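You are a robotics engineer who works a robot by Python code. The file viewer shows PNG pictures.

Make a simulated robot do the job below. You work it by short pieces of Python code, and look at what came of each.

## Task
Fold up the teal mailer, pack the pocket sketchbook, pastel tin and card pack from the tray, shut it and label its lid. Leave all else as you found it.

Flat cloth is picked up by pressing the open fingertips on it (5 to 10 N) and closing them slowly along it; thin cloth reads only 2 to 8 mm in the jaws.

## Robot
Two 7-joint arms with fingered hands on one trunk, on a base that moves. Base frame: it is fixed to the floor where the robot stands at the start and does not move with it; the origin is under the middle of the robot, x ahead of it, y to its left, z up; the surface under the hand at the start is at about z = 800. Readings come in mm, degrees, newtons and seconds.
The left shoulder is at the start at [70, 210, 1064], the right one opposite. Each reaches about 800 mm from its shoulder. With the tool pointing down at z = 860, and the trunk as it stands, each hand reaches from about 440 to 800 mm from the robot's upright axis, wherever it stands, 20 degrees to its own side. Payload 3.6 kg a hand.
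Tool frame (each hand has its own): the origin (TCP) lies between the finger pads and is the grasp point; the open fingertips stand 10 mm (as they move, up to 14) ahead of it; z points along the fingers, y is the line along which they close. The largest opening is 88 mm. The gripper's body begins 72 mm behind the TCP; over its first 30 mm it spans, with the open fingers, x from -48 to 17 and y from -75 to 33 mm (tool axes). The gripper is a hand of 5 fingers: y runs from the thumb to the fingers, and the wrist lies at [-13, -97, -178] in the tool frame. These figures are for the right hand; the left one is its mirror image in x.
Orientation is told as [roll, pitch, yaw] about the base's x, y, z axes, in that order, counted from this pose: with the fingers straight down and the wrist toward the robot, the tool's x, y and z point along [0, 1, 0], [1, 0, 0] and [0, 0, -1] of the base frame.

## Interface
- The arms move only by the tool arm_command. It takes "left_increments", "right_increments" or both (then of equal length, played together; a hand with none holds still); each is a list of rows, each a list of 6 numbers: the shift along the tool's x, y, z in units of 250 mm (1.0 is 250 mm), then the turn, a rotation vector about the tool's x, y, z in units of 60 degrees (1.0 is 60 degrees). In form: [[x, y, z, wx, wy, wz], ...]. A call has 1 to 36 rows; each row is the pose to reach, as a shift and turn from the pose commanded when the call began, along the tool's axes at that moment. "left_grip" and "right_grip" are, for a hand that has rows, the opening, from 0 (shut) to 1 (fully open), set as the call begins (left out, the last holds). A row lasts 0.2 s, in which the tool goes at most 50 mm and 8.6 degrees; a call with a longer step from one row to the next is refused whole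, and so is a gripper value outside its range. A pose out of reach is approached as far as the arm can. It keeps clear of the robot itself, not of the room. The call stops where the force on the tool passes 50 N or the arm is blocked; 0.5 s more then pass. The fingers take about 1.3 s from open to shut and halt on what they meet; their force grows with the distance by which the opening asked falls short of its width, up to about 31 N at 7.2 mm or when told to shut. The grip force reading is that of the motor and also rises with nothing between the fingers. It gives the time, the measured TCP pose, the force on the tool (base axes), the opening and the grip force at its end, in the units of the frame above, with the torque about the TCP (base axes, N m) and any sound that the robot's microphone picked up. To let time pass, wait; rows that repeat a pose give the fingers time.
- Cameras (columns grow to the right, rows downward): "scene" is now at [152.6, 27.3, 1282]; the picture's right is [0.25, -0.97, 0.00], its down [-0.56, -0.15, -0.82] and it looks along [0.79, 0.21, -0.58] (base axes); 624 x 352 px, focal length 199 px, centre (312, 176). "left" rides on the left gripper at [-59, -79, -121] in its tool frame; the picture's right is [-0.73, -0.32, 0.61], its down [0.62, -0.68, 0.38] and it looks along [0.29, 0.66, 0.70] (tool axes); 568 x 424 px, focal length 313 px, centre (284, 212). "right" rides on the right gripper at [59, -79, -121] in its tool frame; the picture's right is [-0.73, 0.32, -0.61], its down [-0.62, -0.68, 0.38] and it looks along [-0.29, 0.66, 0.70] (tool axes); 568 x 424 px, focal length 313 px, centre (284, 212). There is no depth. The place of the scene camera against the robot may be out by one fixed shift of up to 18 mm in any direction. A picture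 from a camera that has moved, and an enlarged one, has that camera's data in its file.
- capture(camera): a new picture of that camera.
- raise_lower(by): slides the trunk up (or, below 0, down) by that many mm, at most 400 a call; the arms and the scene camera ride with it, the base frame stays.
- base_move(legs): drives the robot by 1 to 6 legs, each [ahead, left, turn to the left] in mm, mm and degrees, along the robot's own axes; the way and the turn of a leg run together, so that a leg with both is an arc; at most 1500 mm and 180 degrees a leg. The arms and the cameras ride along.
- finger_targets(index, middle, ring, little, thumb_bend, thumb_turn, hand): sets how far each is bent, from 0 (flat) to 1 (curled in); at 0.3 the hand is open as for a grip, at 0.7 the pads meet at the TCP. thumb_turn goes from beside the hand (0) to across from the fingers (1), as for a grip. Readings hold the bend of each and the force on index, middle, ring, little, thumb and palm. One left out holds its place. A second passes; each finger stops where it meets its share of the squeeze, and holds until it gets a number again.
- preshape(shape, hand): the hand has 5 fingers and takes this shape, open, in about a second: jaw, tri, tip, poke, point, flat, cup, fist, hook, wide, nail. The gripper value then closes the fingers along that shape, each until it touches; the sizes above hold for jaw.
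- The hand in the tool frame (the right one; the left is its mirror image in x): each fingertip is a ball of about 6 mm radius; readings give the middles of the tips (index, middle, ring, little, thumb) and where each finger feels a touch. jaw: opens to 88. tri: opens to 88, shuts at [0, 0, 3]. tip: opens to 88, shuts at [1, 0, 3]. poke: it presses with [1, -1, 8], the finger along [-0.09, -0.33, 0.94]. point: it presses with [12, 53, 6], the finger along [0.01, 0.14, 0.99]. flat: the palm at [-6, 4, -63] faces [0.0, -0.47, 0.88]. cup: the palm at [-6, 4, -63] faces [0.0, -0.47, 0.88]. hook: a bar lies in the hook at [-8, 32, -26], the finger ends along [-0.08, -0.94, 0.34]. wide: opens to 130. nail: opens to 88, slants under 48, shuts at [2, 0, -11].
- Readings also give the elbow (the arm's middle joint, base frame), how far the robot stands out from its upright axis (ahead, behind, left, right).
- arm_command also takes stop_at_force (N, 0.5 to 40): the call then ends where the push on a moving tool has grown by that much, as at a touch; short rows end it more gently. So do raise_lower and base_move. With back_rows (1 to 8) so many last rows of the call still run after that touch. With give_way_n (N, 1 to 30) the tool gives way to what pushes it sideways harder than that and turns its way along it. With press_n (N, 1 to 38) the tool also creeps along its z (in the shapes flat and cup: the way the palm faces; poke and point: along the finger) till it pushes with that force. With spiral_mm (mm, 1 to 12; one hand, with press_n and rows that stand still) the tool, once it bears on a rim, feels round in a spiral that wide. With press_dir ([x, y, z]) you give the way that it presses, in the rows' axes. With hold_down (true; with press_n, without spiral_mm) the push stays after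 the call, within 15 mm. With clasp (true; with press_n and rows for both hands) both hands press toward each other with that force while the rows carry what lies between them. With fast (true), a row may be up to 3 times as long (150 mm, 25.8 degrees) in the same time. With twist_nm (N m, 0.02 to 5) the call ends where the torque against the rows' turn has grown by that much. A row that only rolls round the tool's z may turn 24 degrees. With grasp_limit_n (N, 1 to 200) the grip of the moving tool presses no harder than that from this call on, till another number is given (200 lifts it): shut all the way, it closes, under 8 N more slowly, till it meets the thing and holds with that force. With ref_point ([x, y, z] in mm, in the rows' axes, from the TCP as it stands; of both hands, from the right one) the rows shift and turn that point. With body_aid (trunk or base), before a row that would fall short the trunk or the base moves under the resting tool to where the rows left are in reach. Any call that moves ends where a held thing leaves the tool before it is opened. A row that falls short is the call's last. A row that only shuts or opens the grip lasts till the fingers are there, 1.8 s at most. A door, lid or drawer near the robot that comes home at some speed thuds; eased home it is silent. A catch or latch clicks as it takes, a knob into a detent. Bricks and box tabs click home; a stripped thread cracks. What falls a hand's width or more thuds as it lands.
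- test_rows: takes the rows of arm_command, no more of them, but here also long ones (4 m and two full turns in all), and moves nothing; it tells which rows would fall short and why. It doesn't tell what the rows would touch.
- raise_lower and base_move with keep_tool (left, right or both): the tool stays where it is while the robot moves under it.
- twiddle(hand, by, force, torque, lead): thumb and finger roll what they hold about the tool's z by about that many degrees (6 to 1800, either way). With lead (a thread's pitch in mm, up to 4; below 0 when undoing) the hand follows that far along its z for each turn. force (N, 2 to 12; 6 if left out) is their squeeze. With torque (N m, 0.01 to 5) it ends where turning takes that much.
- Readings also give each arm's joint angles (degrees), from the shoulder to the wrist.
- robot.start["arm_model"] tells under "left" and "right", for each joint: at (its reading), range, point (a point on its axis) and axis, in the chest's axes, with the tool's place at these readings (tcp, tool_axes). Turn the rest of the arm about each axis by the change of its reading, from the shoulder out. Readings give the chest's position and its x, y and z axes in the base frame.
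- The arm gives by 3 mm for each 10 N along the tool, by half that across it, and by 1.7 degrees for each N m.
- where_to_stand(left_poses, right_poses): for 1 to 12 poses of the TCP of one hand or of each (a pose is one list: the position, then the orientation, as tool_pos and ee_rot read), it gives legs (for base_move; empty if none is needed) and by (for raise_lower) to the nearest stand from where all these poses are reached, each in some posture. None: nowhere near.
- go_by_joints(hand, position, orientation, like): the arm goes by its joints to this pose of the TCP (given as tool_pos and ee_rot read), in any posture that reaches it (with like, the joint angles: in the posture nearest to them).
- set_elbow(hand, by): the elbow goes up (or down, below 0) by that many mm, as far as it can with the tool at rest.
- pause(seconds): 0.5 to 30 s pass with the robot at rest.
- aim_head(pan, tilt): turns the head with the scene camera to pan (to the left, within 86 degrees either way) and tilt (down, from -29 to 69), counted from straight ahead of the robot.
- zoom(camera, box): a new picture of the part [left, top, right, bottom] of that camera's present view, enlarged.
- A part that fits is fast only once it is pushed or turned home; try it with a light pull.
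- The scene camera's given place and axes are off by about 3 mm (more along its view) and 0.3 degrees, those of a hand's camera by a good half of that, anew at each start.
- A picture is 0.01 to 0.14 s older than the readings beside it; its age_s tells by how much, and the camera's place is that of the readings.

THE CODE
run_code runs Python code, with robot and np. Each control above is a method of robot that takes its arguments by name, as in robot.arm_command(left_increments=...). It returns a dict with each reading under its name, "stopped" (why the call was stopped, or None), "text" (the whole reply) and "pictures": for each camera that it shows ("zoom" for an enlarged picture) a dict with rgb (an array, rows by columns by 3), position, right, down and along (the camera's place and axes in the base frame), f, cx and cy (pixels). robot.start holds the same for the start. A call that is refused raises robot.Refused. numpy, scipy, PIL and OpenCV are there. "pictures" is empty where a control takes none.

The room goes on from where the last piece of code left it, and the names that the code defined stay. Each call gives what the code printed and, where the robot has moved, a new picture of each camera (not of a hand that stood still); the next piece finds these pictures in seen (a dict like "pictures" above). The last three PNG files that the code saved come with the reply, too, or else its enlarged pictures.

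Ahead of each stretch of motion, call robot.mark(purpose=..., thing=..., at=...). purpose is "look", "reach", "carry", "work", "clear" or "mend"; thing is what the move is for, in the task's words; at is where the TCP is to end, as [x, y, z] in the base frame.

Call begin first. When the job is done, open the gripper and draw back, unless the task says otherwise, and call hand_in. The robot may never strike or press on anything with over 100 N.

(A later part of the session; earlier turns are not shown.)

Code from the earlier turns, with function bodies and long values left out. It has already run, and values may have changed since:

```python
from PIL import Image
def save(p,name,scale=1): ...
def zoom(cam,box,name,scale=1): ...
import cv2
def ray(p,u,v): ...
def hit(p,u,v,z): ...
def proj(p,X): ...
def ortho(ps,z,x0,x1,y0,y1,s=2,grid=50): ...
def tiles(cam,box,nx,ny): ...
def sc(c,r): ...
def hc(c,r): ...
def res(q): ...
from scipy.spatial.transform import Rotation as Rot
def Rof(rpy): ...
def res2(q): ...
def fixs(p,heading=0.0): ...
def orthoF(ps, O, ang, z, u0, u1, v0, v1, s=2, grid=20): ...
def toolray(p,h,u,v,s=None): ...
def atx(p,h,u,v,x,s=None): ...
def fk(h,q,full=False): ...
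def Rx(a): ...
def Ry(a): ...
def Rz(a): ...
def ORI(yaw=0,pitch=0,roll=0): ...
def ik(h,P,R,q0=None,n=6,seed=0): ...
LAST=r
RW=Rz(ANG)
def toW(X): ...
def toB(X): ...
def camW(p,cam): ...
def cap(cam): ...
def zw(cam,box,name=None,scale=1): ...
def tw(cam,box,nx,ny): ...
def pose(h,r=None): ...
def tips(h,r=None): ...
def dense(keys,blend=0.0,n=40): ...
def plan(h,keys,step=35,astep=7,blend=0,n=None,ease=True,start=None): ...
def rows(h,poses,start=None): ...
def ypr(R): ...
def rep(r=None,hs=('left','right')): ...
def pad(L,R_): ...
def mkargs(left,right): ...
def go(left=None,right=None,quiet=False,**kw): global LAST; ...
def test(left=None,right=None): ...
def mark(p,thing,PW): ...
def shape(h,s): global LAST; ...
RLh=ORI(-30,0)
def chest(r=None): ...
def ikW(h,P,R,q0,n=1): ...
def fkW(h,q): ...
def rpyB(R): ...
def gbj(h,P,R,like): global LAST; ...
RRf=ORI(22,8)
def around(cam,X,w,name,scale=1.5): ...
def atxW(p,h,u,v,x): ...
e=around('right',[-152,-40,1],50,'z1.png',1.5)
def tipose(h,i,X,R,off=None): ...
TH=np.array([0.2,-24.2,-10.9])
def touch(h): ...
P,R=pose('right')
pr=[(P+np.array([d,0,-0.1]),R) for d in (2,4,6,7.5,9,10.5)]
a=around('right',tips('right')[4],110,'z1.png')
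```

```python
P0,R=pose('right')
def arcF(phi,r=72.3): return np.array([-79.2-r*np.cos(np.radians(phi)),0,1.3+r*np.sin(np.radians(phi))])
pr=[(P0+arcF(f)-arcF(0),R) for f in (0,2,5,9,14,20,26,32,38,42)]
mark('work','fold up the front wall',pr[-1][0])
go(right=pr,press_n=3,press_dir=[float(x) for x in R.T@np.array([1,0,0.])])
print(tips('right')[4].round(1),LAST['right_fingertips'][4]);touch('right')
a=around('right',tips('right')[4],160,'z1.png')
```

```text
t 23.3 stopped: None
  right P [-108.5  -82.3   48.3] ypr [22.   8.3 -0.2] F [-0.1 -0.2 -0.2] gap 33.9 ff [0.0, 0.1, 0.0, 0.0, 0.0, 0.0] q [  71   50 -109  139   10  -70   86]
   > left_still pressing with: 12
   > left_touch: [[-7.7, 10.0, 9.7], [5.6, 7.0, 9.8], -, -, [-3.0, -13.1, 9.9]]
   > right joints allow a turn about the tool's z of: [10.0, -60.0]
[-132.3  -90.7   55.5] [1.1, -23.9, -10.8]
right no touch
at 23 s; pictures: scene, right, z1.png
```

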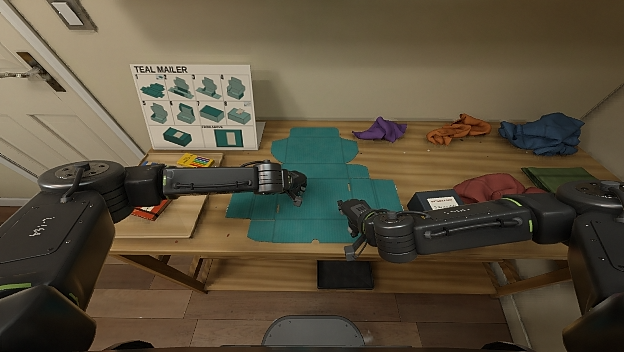

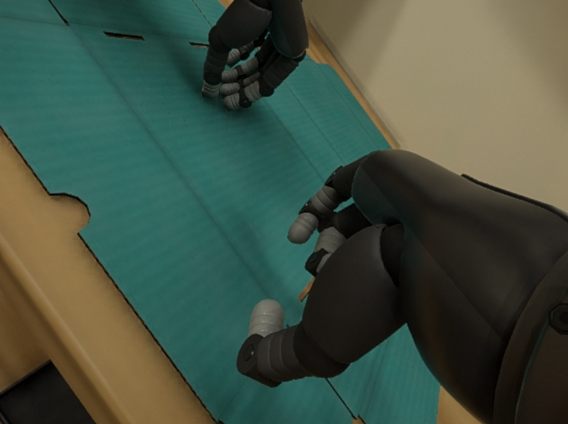

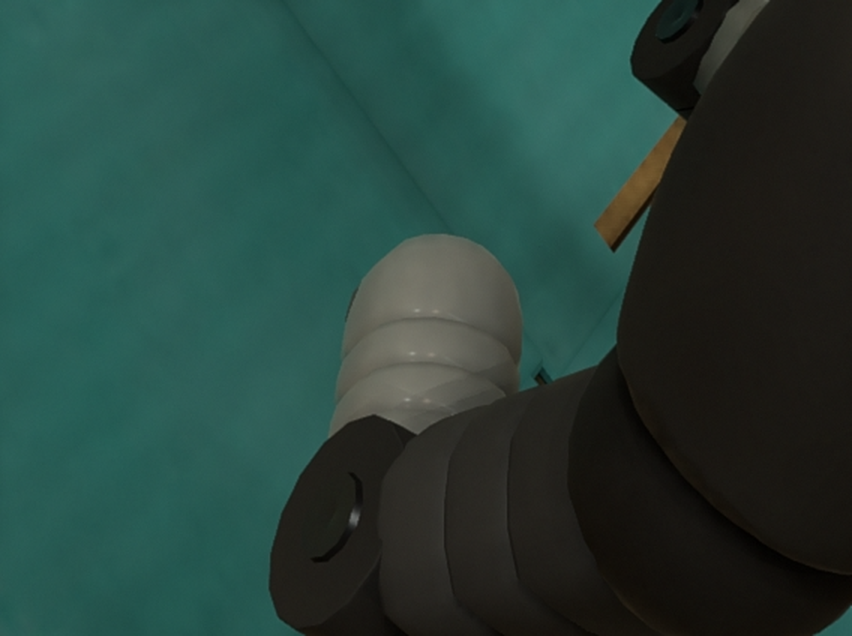

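```python
print(LAST['text'])
Image.fromarray(ortho(tw('right',[0,0,330,424],2,3),2,-200,60,-200,140,3.5,20)).save('z2.png')
Image.fromarray(ortho(tw('scene',[220,160,420,255],2,2),2.7,-200,100,-300,300,2,20)).save('z3.png')
e=around('right',[-152,-20,1],90,'z1.png',1.5)
```

```text
clock: 23.3
left_tool_pos: [646.4, 238.4, 813.5]
left_ee_rot: [0.4, -0.2, -44.3]
left_wrist_force: [1.5, 0.7, 12.7]
left_still pressing with: 12
left_wrist_torque: [0.0, 0.03, -0.05]
left_finger_gap: 6.8
left_finger_force: 0.2
left_shape: jaw
left_bend: [0.67, 0.67, 0.67, 0.68, 0.66, 1.0]
left_finger forces: [5.1, 1.1, 0.0, 0.0, 7.1, 0.0]
left_fingertips: [[-5.7, 9.1, 3.1], [10.0, 8.9, 3.5], [23.2, 8.7, 0.9], [36.6, 10.1, -9.9], [-0.2, -9.3, 1.6]]
left_touch: [[-7.7, 10.0, 9.7], [5.6, 7.0, 9.8], -, -, [-3.0, -13.1, 9.9]]
left_joint angles: [71.7, 36.3, -100.0, 106.6, 36.0, -51.5, 59.8]
left_elbow: [549.8, 593.4, 1076.3]
right_tool_pos: [500.4, 134.6, 848.3]
right_ee_rot: [-0.2, -8.3, 7.4]
right_wrist_force: [-0.2, -0.2, -0.2]
right_wrist_torque: [-0.01, 0.0, -0.02]
right_finger_gap: 33.9
right_finger_force: 0.1
right_shape: nail
right_bend: [0.63, 0.93, 0.95, 0.96, 0.43, 1.0]
right_finger forces: [0.0, 0.1, 0.0, 0.0, 0.0, 0.0]
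right_fingertips: [[1.2, 22.7, -10.6], [-6.2, -2.9, -39.9], [-21.5, -6.0, -46.1], [-31.6, -6.5, -51.8], [1.1, -23.9, -10.8]]
right_joint angles: [70.9, 49.6, -108.8, 138.8, 9.8, -70.4, 86.3]
right_elbow: [310.5, -166.9, 1083.2]
right joints allow a turn about the tool's z of: [10.0, -60.0]
trunk travel left (down, up): [-701.0, 239.0]
robot x, y, heading: [150.1, 308.3, -14.2]
stands out: [549.0, 267.0, 434.0, 496.0]
chest position: [149.7, 313.7, 1164.8]
chest axes: [[0.9697, -0.2445, -0.0012], [0.2445, 0.9697, 0.0003], [0.0011, -0.0005, 1.0]]
head pan, tilt: [0.0, 50.0]
at 23 s; pictures: z2.png, z3.png, z1.png
```

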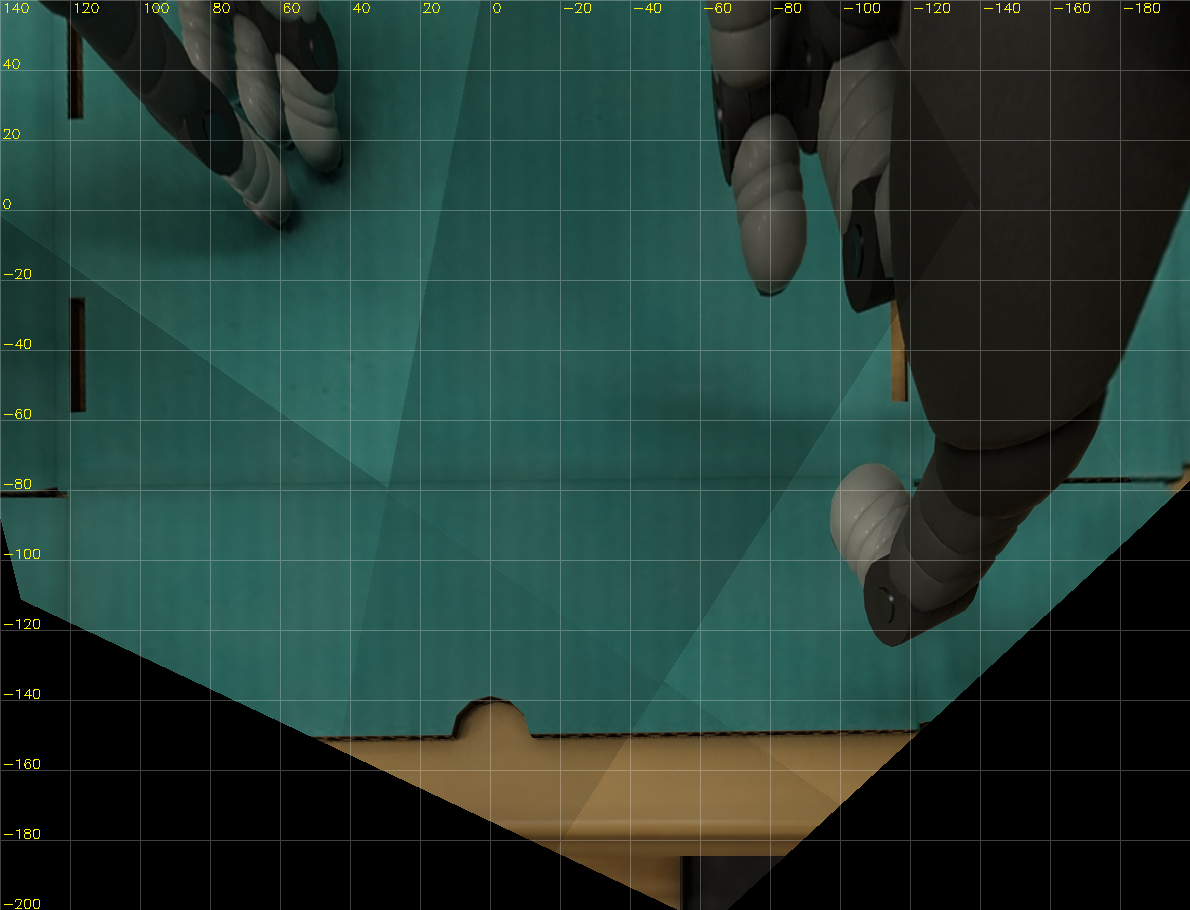

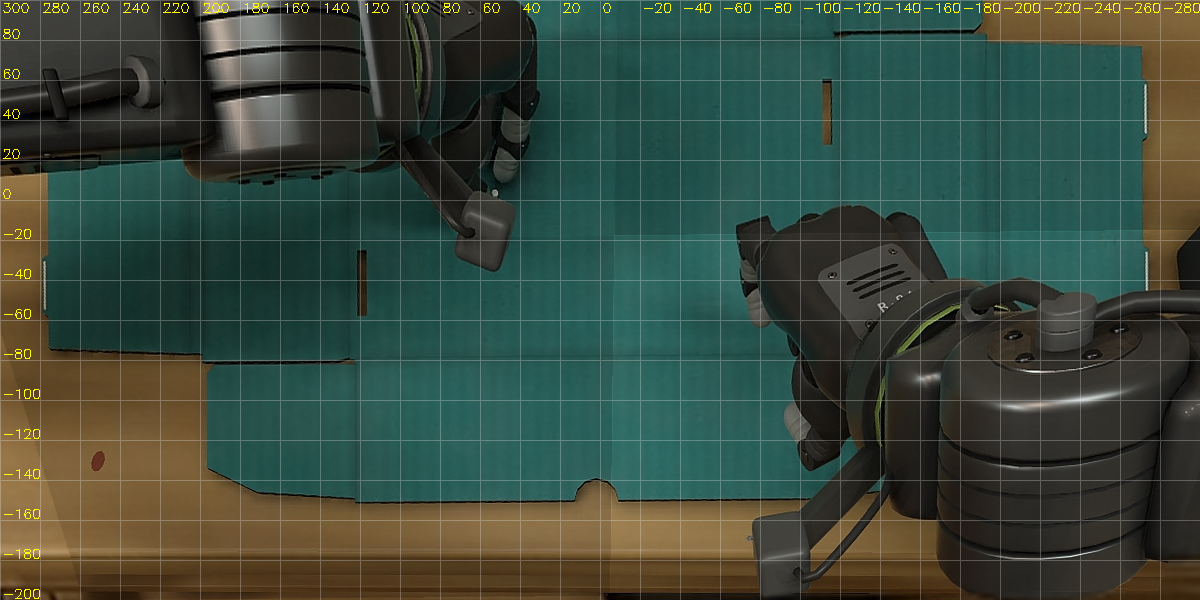

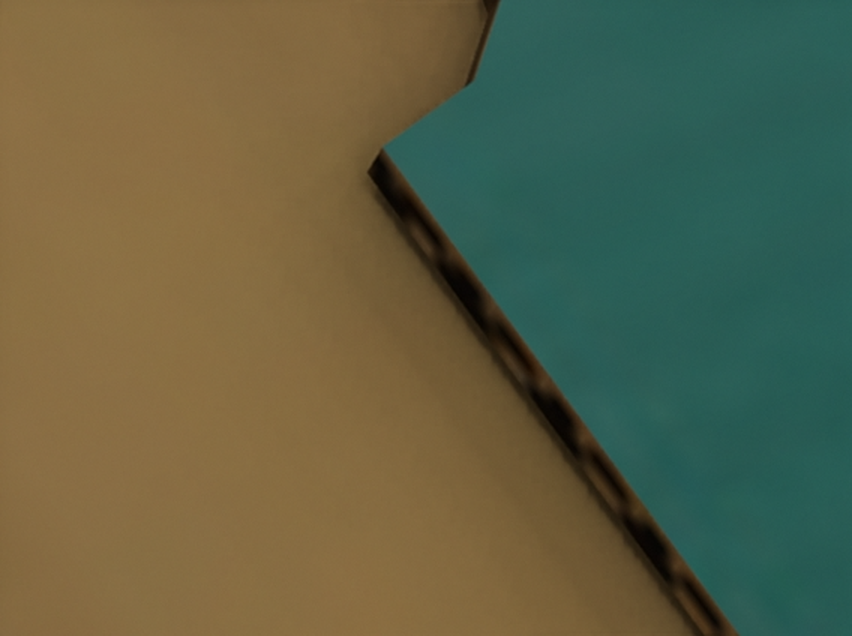

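```python
RRf=ORI(20,5)
TH=np.array([0.6,-24.0,-10.9])
mark('mend','front wall of the teal mailer',tipose('right',4,[-160,-55,7],RRf,TH)[0])
pr=plan('right',[tipose('right',4,[-158,-60,25],RRf,TH),tipose('right',4,[-161,-55,11],RRf,TH)],step=20,blend=10)
test(right=pr)
go(left=[pose('left')]*3,press_n=24,hold_down=True)
go(right=pr)
P,R=pose('right')
go(right=[(P+[0,0,-2],R)]*4,press_n=3,press_dir=[float(x) for x in R.T@np.array([0,0,-1.])])
print(tips('right')[4].round(1),LAST['right_fingertips'][4]);touch('right')
a=around('right',[-150,-30,2],110,'z1.png')
```

```text
TEST every row is in reach
right fingertips at the last pose, as now bent (base frame): [[504.0, 181.0, 814.0], [477.0, 170.0, 841.0], [474.0, 156.0, 847.0], [474.0, 145.0, 853.0], [457.0, 176.0, 811.0]]
t 24.5 stopped: None
  left P [ 7.5 53.7 13.4] ypr [-29.8   0.3   0.4] F [ 0.6 -0.6 26.3] gap 2.7 ff [9.5, 0.0, 0.0, 0.1, 15.7, 0.0] q [  72   36 -100  106   36  -51   59]
   > left_mean force: [0.55, 0.56, 21.89]
   > left_still pressing with: 24
   > left_touch: [[-8.7, 12.5, 11.1], -, -, -, [-2.4, -14.6, 11.1]]
   > right_mean force: [0.01, 0.07, 0.13]
   > left joints allow a turn about the tool's z of: [30.0, -130.0]
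t 26.8 stopped: None
  right P [-138.4  -46.7    2. ] ypr [20.3  4.8 -0.1] F [-0.9  0.2  0. ] gap 33.9 ff [0.0, 0.1, 0.1, 0.0, 0.0, 0.1] q [  63   39 -111  133    6  -77   91]
   > left_still pressing with: 24
   > left_touch: [[-8.0, 8.6, 10.0], [6.4, 7.5, 9.9], -, -, [-3.4, -12.0, 10.2]]
   > right joints allow a turn about the tool's z of: [0.0, -70.0]
t 28.1 stopped: None
  right P [-138.4  -47.4   -4. ] ypr [20.3  4.9 -0.1] F [ 0.9 -1.   3. ] gap 35.2 ff [1.6, 0.1, 0.0, 0.1, 1.3, 0.0] q [  63   39 -111  133    5  -77   92]
   > left_mean force: [-1.03, 2.34, 24.91]
   > left_still pressing with: 24
   > left_touch: [[-8.0, 8.9, 9.8], -, -, -, [-3.0, -11.6, 10.3]]
   > right_mean force: [0.06, 0.11, 1.9]
   > right_touch: [[4.3, 20.7, -4.0], -, -, -, [-0.1, -25.1, -5.2]]
   > right joints allow a turn about the tool's z of: [0.0, -70.0]
[-162.5  -54.7    6. ] [1.5, -24.2, -12.1]
  touch right 0 [-120.8  -36.3    1.7] rel tip [-3.3  2.5 -6.5]
  touch right 4 [-162.2  -56.3   -1. ] rel tip [ 0.3 -1.6 -6.9]
at 28 s; pictures: scene, right, z1.png
```

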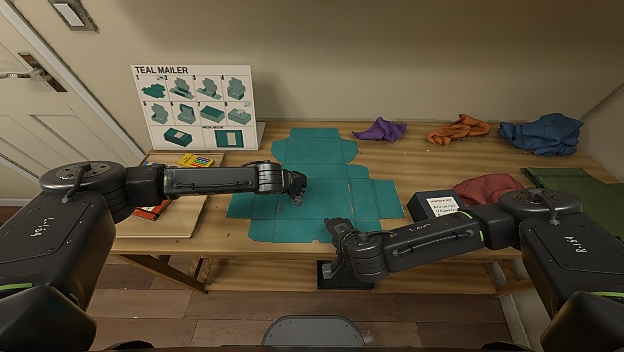

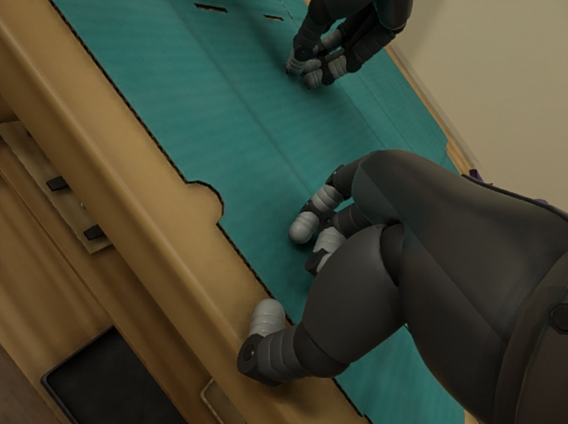

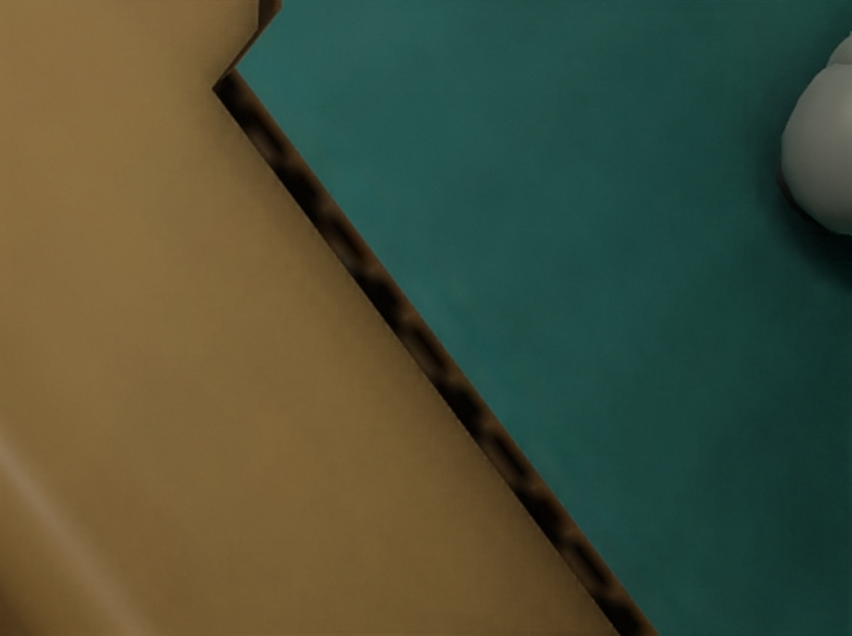

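```python
RRf=ORI(20,10)
X=np.array([-162.5,-54.7,5.6])
pr=[tipose('right',4,X+[d,0,0],ORI(20,p),TH) for d,p in ((1.5,7),(3,9),(5,10),(7,10),(9,10),(11,10),(12.5,10),(14,10))]
mark('work','get under the front wall',pr[-1][0])
go(right=pr,stop_at_force=5)
print(tips('right')[4].round(1),LAST['right_fingertips'][4]);touch('right')
a=around('right',[-150,-30,2],110,'z1.png')
b=around('right',tips('right')[4],110,'z2.png')
```

```text
t 30.2 stopped: stopped in row 8 (right hand): the force on the tool changed by as much as was asked; the commanded pose now lies on the row's line, as far along as the tool got
  right P [-129.5  -46.8    1.1] ypr [19.7  9.6 -0. ] F [-2.6 -0.   0.3] gap 37.4 ff [0.0, 0.0, 0.0, 0.0, 3.4, 0.1] q [  61   40 -111  132   -2  -77   93]
   > left_still pressing with: 24
   > left_touch: [[-8.3, 9.2, 10.0], -, -, -, [-2.9, -11.6, 9.8]]
   > right_touch: [-, -, -, -, [-2.1, -22.7, -4.7]]
   > right joints allow a turn about the tool's z of: [0.0, -80.0]
   > stopped in row 8 (right hand): the force on the tool changed by as much as was asked; the commanded pose now lies on the row's line, as far along as the tool got
[-155.1  -54.9    7.7] [1.0, -25.3, -11.0]
  touch right 4 [-150.6  -56.6    1.9] rel tip [ 4.4 -1.7 -5.8]
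at 30 s; pictures: scene, right, z1.png, z2.png
```

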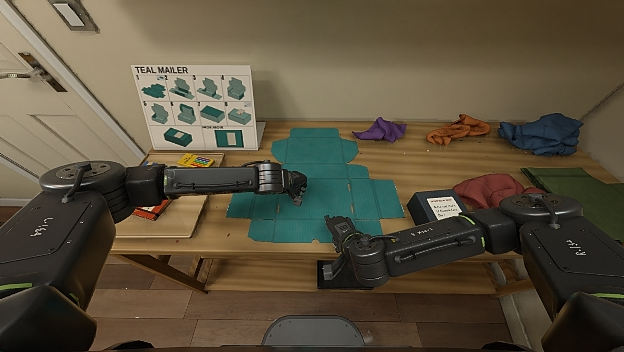

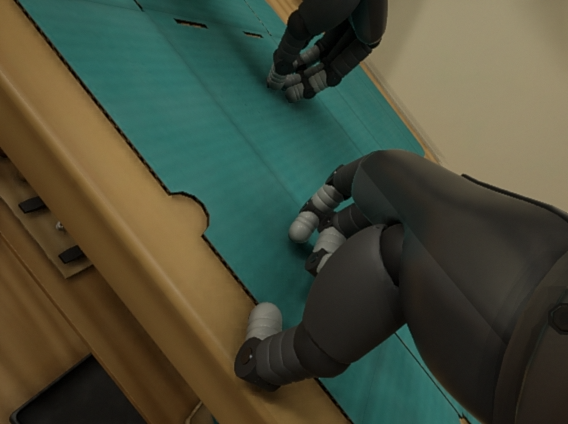

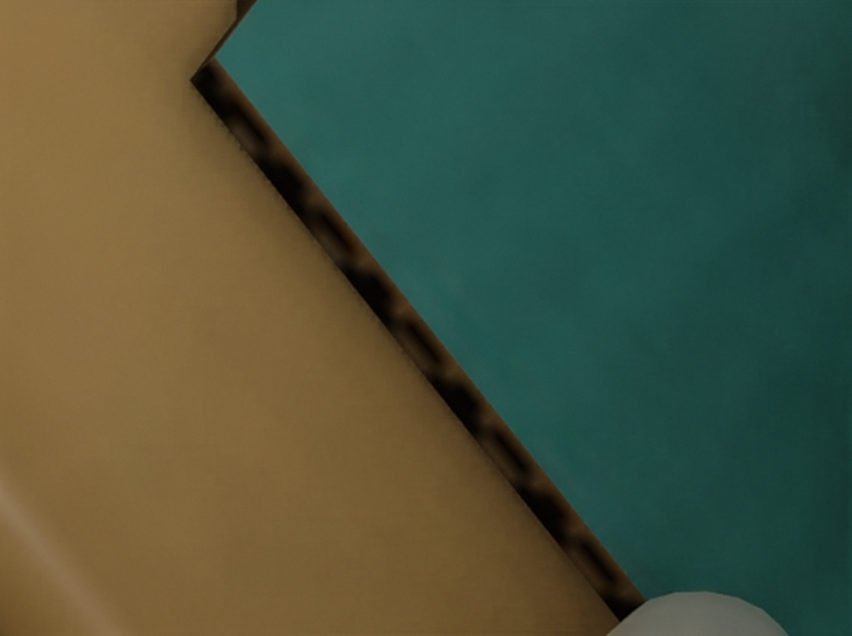

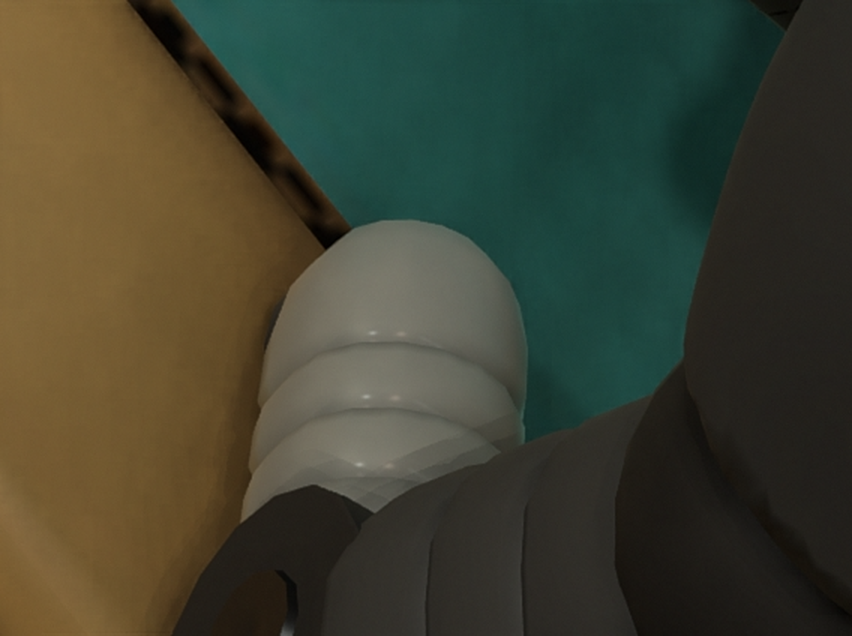

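```python
P0,R=pose('right')
NT=R.T@(np.array([-150.6,-56.6,1.5])-P0);print(NT)
X=P0+R@NT
pr=[tipose('right',4,X+d,ORI(19.7,p),NT) for d,p in (([0.8,0,0],10.5),([1.3,0,1.5],12),([1.5,0,3.5],14),([1.7,0,6],17))]
mark('work','fold up the front wall',pr[-1][0])
go(right=pr)
print(tips('right')[4].round(1),LAST['right_fingertips'][4]);touch('right')
a=around('right',[-150,-20,2],160,'z1.png')
```

```text
[ -2.16242231 -22.74722485  -4.25308624]
t 31.6 stopped: None
  right P [-128.9  -46.5    5.4] ypr [19.6 17.1  0.1] F [-7.3 -2.7 -0.3] gap 37.1 ff [0.1, 0.0, 0.0, 0.0, 6.9, 0.0] q [  58   41 -112  134  -14  -78   95]
   > left_still pressing with: 24
   > left_touch: [[-8.2, 9.4, 9.9], -, -, -, [-3.4, -11.5, 9.9]]
   > right_touch: [-, -, -, -, [-1.2, -20.7, -5.0]]
   > right joints allow a turn about the tool's z of: [0.0, -90.0]
[-155.   -53.3    8.3] [2.3, -24.8, -10.7]
  touch right 4 [-148.5  -54.8    4.1] rel tip [ 6.4 -1.4 -4.2]
at 32 s; pictures: scene, right, z1.png
```

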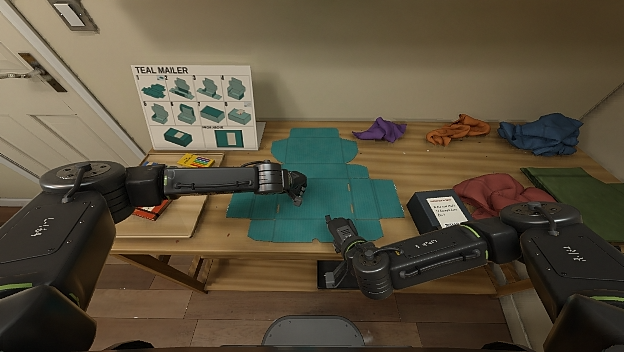

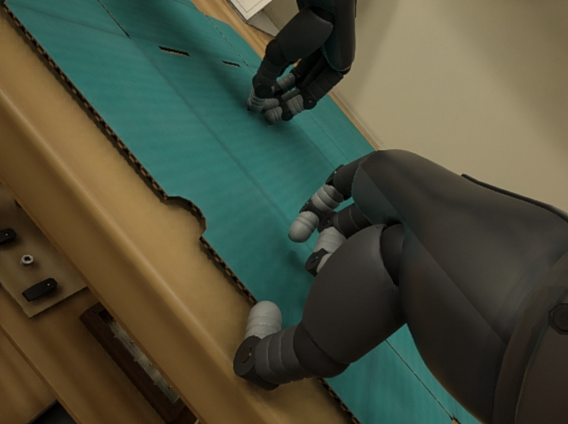

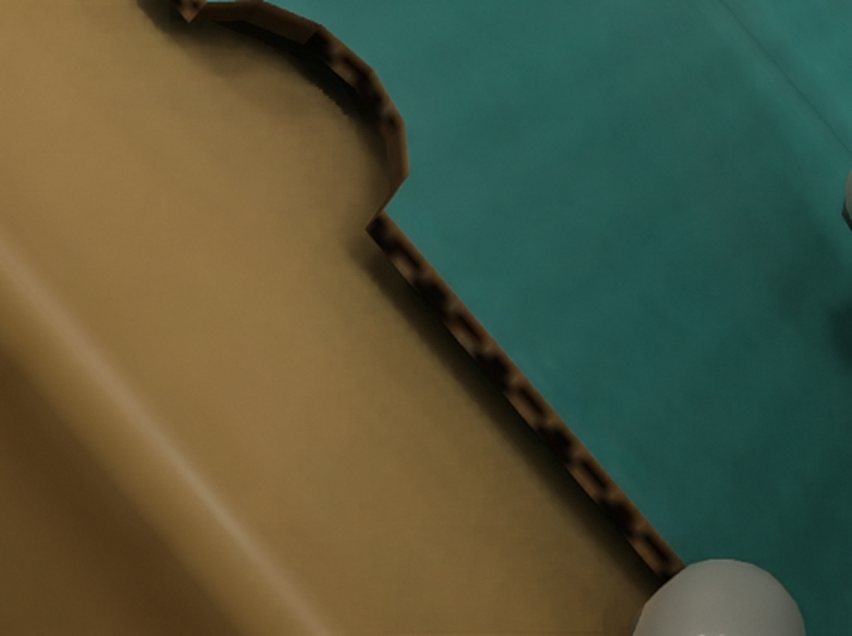

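```python
P0,R=pose('right')
NT=np.array([-1.2,-21.5,-4.6])
X=P0+R@NT;print(X)
f0=2.0
pr=[tipose('right',4,X+arcF(f)-arcF(f0),ORI(19.6,p),NT) for f,p in ((4,18),(7,19),(10,20),(13,21),(16,22),(18,22))]
test(right=pr)
go(right=pr);print('target',pr[-1][0].round(1))
print(tips('right')[4].round(1),LAST['right_fingertips'][4]);touch('right')
a=around('right',[-150,-20,20],200,'z1.png')
```

```text
[-149.1203026   -54.9761575     3.47277237]
TEST every row is in reach
right fingertips at the last pose, as now bent (base frame): [[514.0, 176.0, 847.0], [479.0, 165.0, 865.0], [475.0, 151.0, 869.0], [472.0, 141.0, 875.0], [468.0, 173.0, 830.0]]
t 33.4 stopped: None
  right P [-121.8  -45.6   28.5] ypr [19.7 22.2 -0.1] F [ 0.2 -0.1 -0.1] gap 35.9 ff [0.0, 0.0, 0.0, 0.0, 0.0, 0.0] q [  50   44 -104  136  -20  -78   89]
   > left_still pressing with: 24
   > left_touch: [[-9.4, 11.3, 9.8], -, -, -, [-3.8, -11.8, 9.4]]
   > right joints allow a turn about the tool's z of: [10.0, -90.0]
target [-125.6  -46.6   27.1]
[-147.1  -52.9   30.2] [1.6, -23.7, -11.5]
right no touch
at 33 s; pictures: scene, right, z1.png
```

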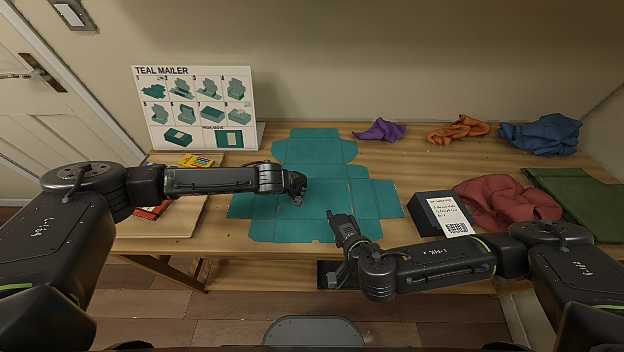

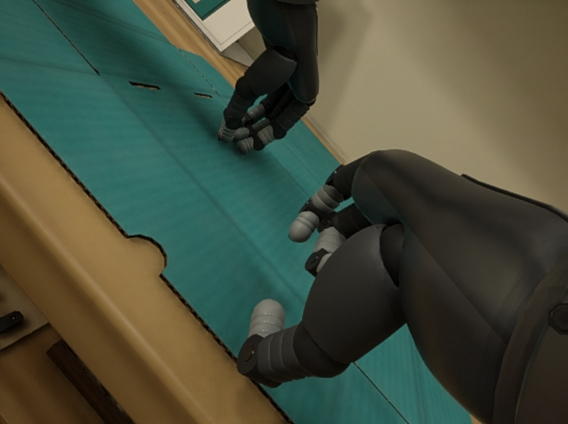

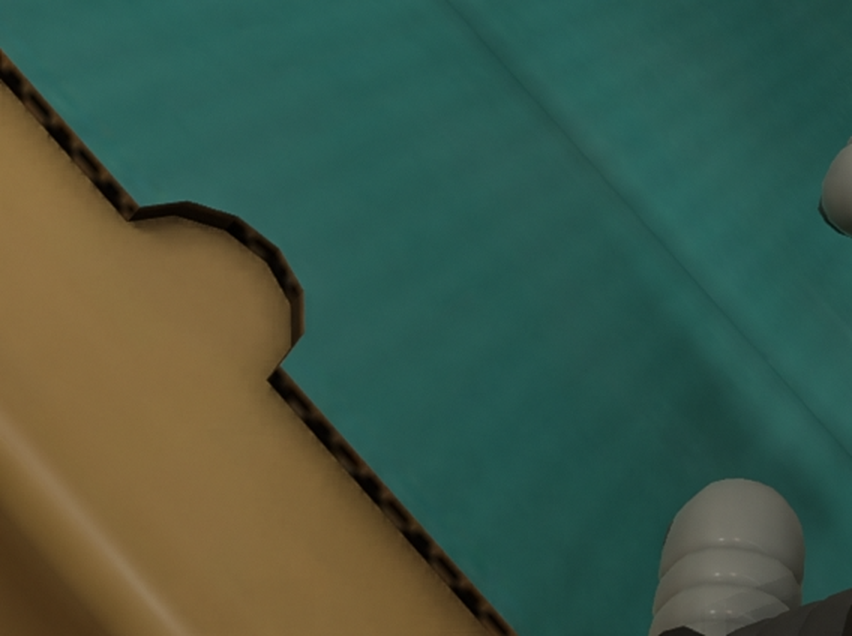

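```python
BK=dict(u=1.5,v=1.0,a=0.9,tilt=0.0,z=0.0)
AN=dict(F=0,B=0,Lid=0,T=0,DL=0,DR=0,FL=0,FR=0,BL=0,BR=0,SL=0,SR=0,S1L=0,S1R=0,S2L=0,S2R=0)
def Hm(R=np.eye(3),t=(0,0,0)):
    T=np.eye(4);T[:3,:3]=R;T[:3,3]=t;return T
def hinge(pt,ax,deg):
    R=Rot.from_rotvec(np.array(ax,float)*np.radians(deg)).as_matrix();pt=np.array(pt,float);return Hm(R,pt-R@pt)
ZM=1.35
def BT(bk=None):
    bk=bk or BK
    T=Hm(Rz(bk['a']),(bk['u'],bk['v'],bk['z']))
    if bk.get('tilt'): T=hinge([-177,0,0],[0,-1,0],bk['tilt'])@T
    return T
def K(P): return BT()[:3,:3]@np.array(P,float)+BT()[:3,3]
def KR(R): return BT()[:3,:3]@R
def Kinv(P): return (np.array(P,float)-BT()[:3,3])@BT()[:3,:3]
def panels(an=None,bk=None):
    an=an or AN;T0=BT(bk);o={}
    o['base']=(T0,[(-79,-122.5),(79,-122.5),(79,122.5),(-79,122.5)])
    TF=T0@hinge([-79,0,ZM],[0,1,0],an['F']);o['F']=(TF,[(-79,-120),(-152,-120),(-152,-11),(-141,0),(-152,11),(-152,120),(-79,120)])
    TB=T0@hinge([79,0,ZM],[0,-1,0],an['B']);o['B']=(TB,[(79,-120),(151.5,-120),(151.5,120),(79,120)])
    TL=TB@hinge([151.5,0,ZM],[0,-1,0],an['Lid']);o['Lid']=(TL,[(151.5,-112),(305.5,-112),(305.5,112),(151.5,112)])
    o['T']=(TL@hinge([305.5,0,ZM],[0,-1,0],an['T']),[(305.5,-107),(353,-107),(367,-101),(372.5,-87),(372.5,87),(367,101),(353,107),(305.5,107)])
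    for s,n in ((1,'L'),(-1,'R')):
        o['D'+n]=(TL@hinge([0,112*s,ZM],[s,0,0],an['D'+n]),[(u,v*s) for u,v in [(154,112),(158,126),(172,143),(195,161),(219,175),(277,175),(299,112)]])
        o['F'+n]=(TF@hinge([0,120*s,ZM],[s,0,0],an['F'+n]),[(u,v*s) for u,v in [(-82,120),(-82,190),(-85,194),(-134,194),(-146.5,169),(-150,120)]])
        o['B'+n]=(TB@hinge([0,120*s,ZM],[s,0,0],an['B'+n]),[(u,v*s) for u,v in [(82,120),(82,190),(85,194),(134,194),(146.5,169),(149.5,120)]])
        TS_=T0@hinge([0,122.5*s,ZM],[s,0,0],an['S'+n]);o['S'+n]=(TS_,[(-80.5,122.5*s),(-80.5,196*s),(80.5,196*s),(80.5,122.5*s)])
        T1=TS_@hinge([0,196*s,ZM],[s,0,0],an['S1'+n]);o['S1'+n]=(T1,[(-76.5,196*s),(-76.5,202.5*s),(76.5,202.5*s),(76.5,196*s)])
        T2=T1@hinge([0,202.5*s,ZM],[s,0,0],an['S2'+n]);o['S2'+n]=(T2,[(u,v*s) for u,v in [(-76.5,202.5),(-73.5,273),(-57,273),(-55,276),(-28,276),(-26,273),(26,273),(28,276),(55,276),(57,273),(73.5,273),(76.5,202.5)]])
        for c in (-41.5,41.5): o['slot%s%d'%(n,c)]=(T0,[(c-16,114.3*s),(c+16,114.3*s),(c+16,118.7*s),(c-16,118.7*s)])
    return o
def ppt(name,uv,z=ZM,an=None,bk=None):
    T=panels(an,bk)[name][0];return T[:3,:3]@np.array([uv[0],uv[1],z])+T[:3,3]
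def overlay(p,name,scale=2,an=None,bk=None,only=None,z=2.7):
    im=cv2.resize(np.ascontiguousarray(p['rgb']),None,fx=scale,fy=scale,interpolation=cv2.INTER_CUBIC)
    im=np.clip(255*(im/255.)**0.75,0,255).astype(np.uint8)
    for k,(T,pl) in panels(an,bk).items():
        if only and k not in only: continue
        X=np.array([[u,v,z] for u,v in pl])@T[:3,:3].T+T[:3,3]
        for A,B in zip(X,np.roll(X,-1,0)):
            S=A+(B-A)*np.linspace(0,1,25)[:,None];S=S[((S-p['position'])@p['along'])>15]
            if len(S)>1:
                uv=proj(p,S)*scale-0.5
                if np.abs(uv).max()<2e4: cv2.polylines(im,[np.round(uv*8).astype(np.int32)],False,(255,60,255),1,cv2.LINE_AA,3)
    Image.fromarray(im).save(name)
overlay(zw('scene',[200,115,430,255]),'z1.png',2.4)
overlay(cap('right'),'z2.png',2.2)
```

```text
at 33 s; pictures: z1.png, z2.png
```

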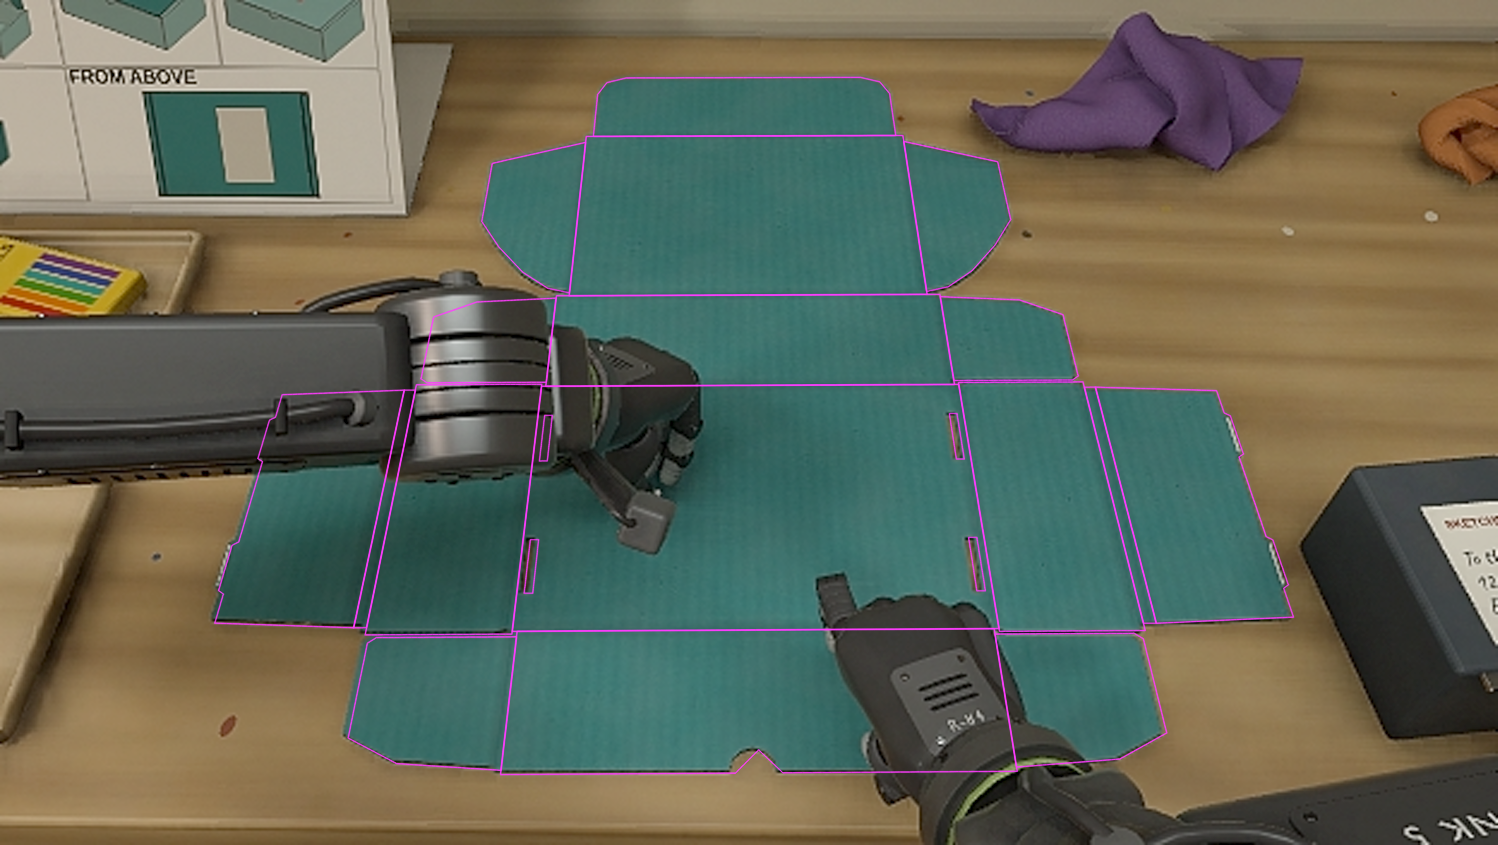

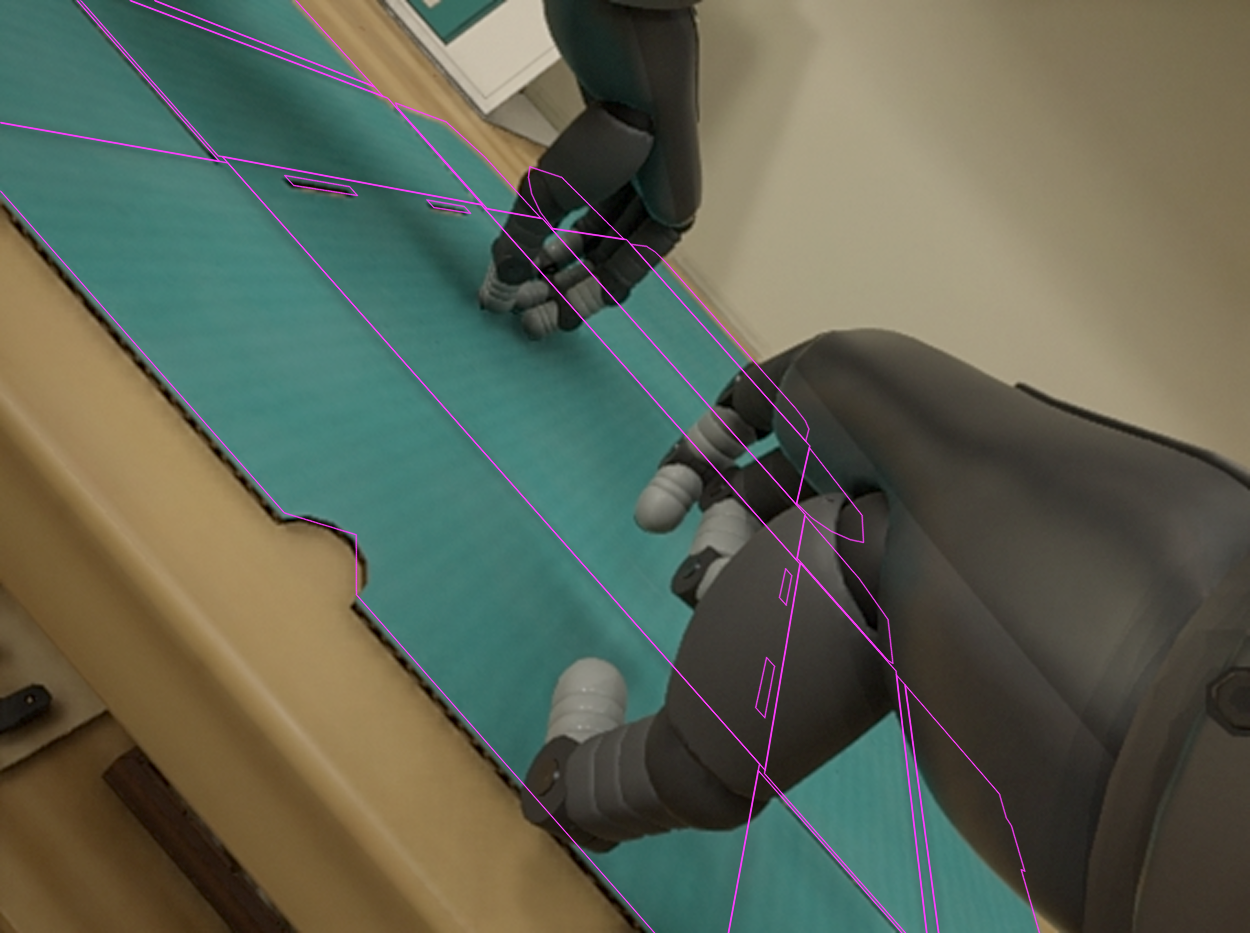

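```python
RLd=ORI(-14,0)
pl=plan('left',[([7,54,30],RLh),([-18,28,26],RLd),([-21,26,16],RLd)],blend=16,step=14,astep=4)
RRl=ORI(60,5)
pr=plan('right',[([-70,-110,85],ORI(30,15)),([95,-270,110],RRl)],blend=50,step=40)
print(len(pl),len(pr));test(pl,pr)
mark('reach','floor of the teal mailer',[-21,26,12])
go(pl,pr,left_grip=1.0)
shape('right','flat')
print(LAST['right_fingertips'],LAST['right_bend'])
go(left=[(np.array([-21,26,13.]),RLd)]*4,press_n=9,hold_down=True)
print(tips('left').round(1));touch('left')
```

```text
7 10
TEST every row is in reach
left fingertips at the last pose, as now bent (base frame): [[620.0, 208.0, 801.0], [624.0, 222.0, 802.0], [632.0, 234.0, 805.0], [639.0, 245.0, 815.0], [605.0, 223.0, 802.0]]
right fingertips at the last pose, as now bent (base frame): [[665.0, -81.0, 922.0], [650.0, -107.0, 950.0], [657.0, -120.0, 955.0], [664.0, -128.0, 961.0], [631.0, -115.0, 920.0]]
t 36.0 stopped: None
  left P [-21.2  27.5  10.5] ypr [-13.6   1.3  -0.1] F [-0.7  4.2 14.9] gap 80.9 ff [0.0, 14.2, 0.0, 0.1, 0.3, 0.1] q [ 66  30 -97 111  25 -70  81]
  right P [  92.7 -269.9  109.8] ypr [60.2  5.2  0.1] F [-0.8 -0.8  0.5] gap 35.9 ff [0.1, 0.0, 0.0, 0.0, 0.0, 0.1] q [  88   56 -103   76  129  -47  -59]
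   > left_touch: [-, [7.5, 53.5, 9.0], -, -, -]
   > left joints allow a turn about the tool's z of: [50.0, -120.0]
   > right joints allow a turn about the tool's z of: [20.0, -40.0]
[[9.2, 78.3, -18.0], [-9.2, 85.8, -13.7], [-27.3, 75.4, -12.9], [-47.3, 57.4, -24.0], [41.3, 43.4, -38.7]] [0.04, 0.03, 0.07, 0.13, 0.33, 0.1]
t 38.9 stopped: None
  left P [-20.4  25.6  12.7] ypr [-14.3  -0.1   0.2] F [ 1.7  2.9 10.2] gap 86.3 ff [0.0, 10.0, 0.1, 0.0, 0.0, 0.0] q [ 67  30 -97 111  27 -70  79]
   > left_mean force: [2.47, 3.13, 10.07]
   > left_still pressing with: 9
   > left_touch: [-, [8.1, 53.6, 9.9], -, -, -]
   > right_mean force: [0.08, -0.13, 0.03]
   > left joints allow a turn about the tool's z of: [50.0, -120.0]
[[ 26.    8.7  10.6]
 [ 30.4  20.7   9.4]
 [ 34.7  34.6  12.3]
 [ 35.1  49.   28.4]
 [-68.3  38.1  12.4]]
  touch left 1 [33.6 20.2  2.7] rel tip [ 3.2 -0.5 -6.7]
at 39 s; pictures: scene, right, left
```

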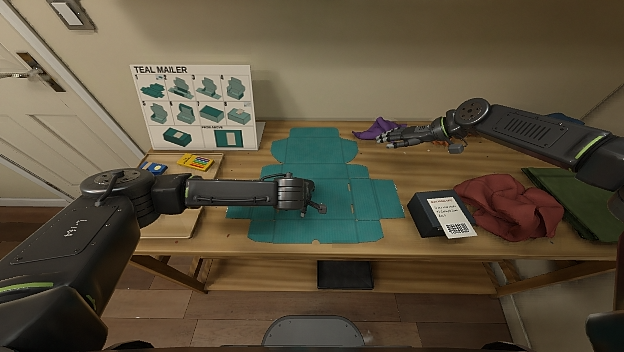

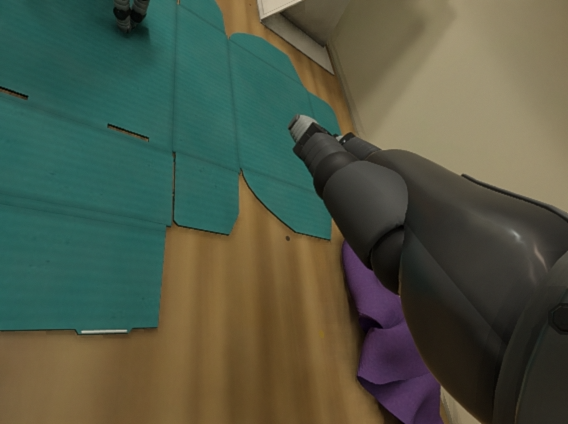

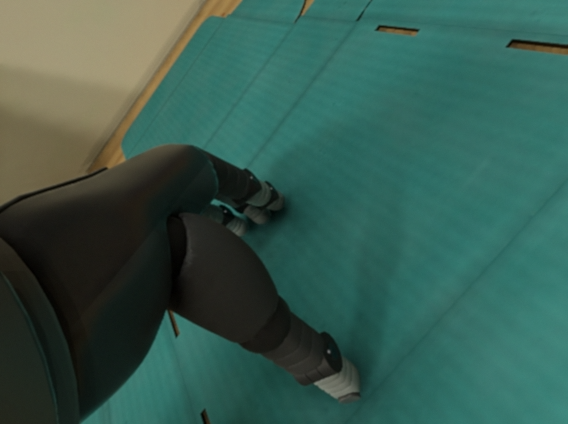

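```python
def cmdpose(h):
    P,R=pose(h);F=R.T@(RW.T@np.array(LAST[h+'_wrist_force']))
    if np.linalg.norm(F)<2.5: return P,R
    return P-R@(F*np.array([0.15,0.15,0.3])),R
P,R=pose('left')
mark('work','pull the teal mailer to the table edge',[-160,56,12])
go(left=[(P+[0,0,-0.8],ORI(-14.3,1.7))]*3,press_n=10,hold_down=True)
touch('left')
LAST=robot.base_move(legs=[[-35,7.5,0]]);rep(hs=['left']);touch('left')
print(LAST['robot x, y, heading'])
overlay(zw('scene',[200,100,430,250]),'z1.png',2.4,bk=dict(BK,u=BK['u']-35,v=BK['v']+7.5))
```

```text
t 39.6 stopped: None
  left P [-21.1  24.9  11.3] ypr [-14.5   1.4  -0.3] F [2.  1.9 8.6] gap 87.7 ff [0.0, 7.8, 0.0, 0.0, 0.7, 0.0] q [ 66  30 -97 111  25 -70  80]
   > left_mean force: [2.84, 0.97, 8.42]
   > left_still pressing with: 10
   > left_touch: [-, [9.1, 52.2, 9.2], -, -, [0.0, -49.8, 7.3]]
   > right_mean force: [-0.06, 0.06, -0.45]
   > left joints allow a turn about the tool's z of: [50.0, -120.0]
  touch left 1 [31.9 20.5  3.3] rel tip [ 2.3 -0.3 -5.8]
  touch left 4 [-69.1  37.3   2.8] rel tip [-0.2 -0.3 -6.9]
t 41.3 stopped: None
  left P [-56.3  31.4  12.9] ypr [-14.8   1.4  -0.5] F [-5.1 -1.1  9.6] gap 87.7 ff [0.0, 9.1, 0.1, 0.1, 0.3, 0.1] q [ 66  30 -97 111  25 -69  80]
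   > left_touch: [-, [8.7, 51.3, 10.2], -, -, [0.5, -51.6, 7.0]]
  touch left 1 [-4.3 26.6  3.9] rel tip [ 1.4 -2.1 -6. ]
  touch left 4 [-105.9   45.     4.6] rel tip [-0.1  0.8 -5.8]
[118.3, 327.2, -13.9]
at 41 s; pictures: scene, right, left, z1.png
```

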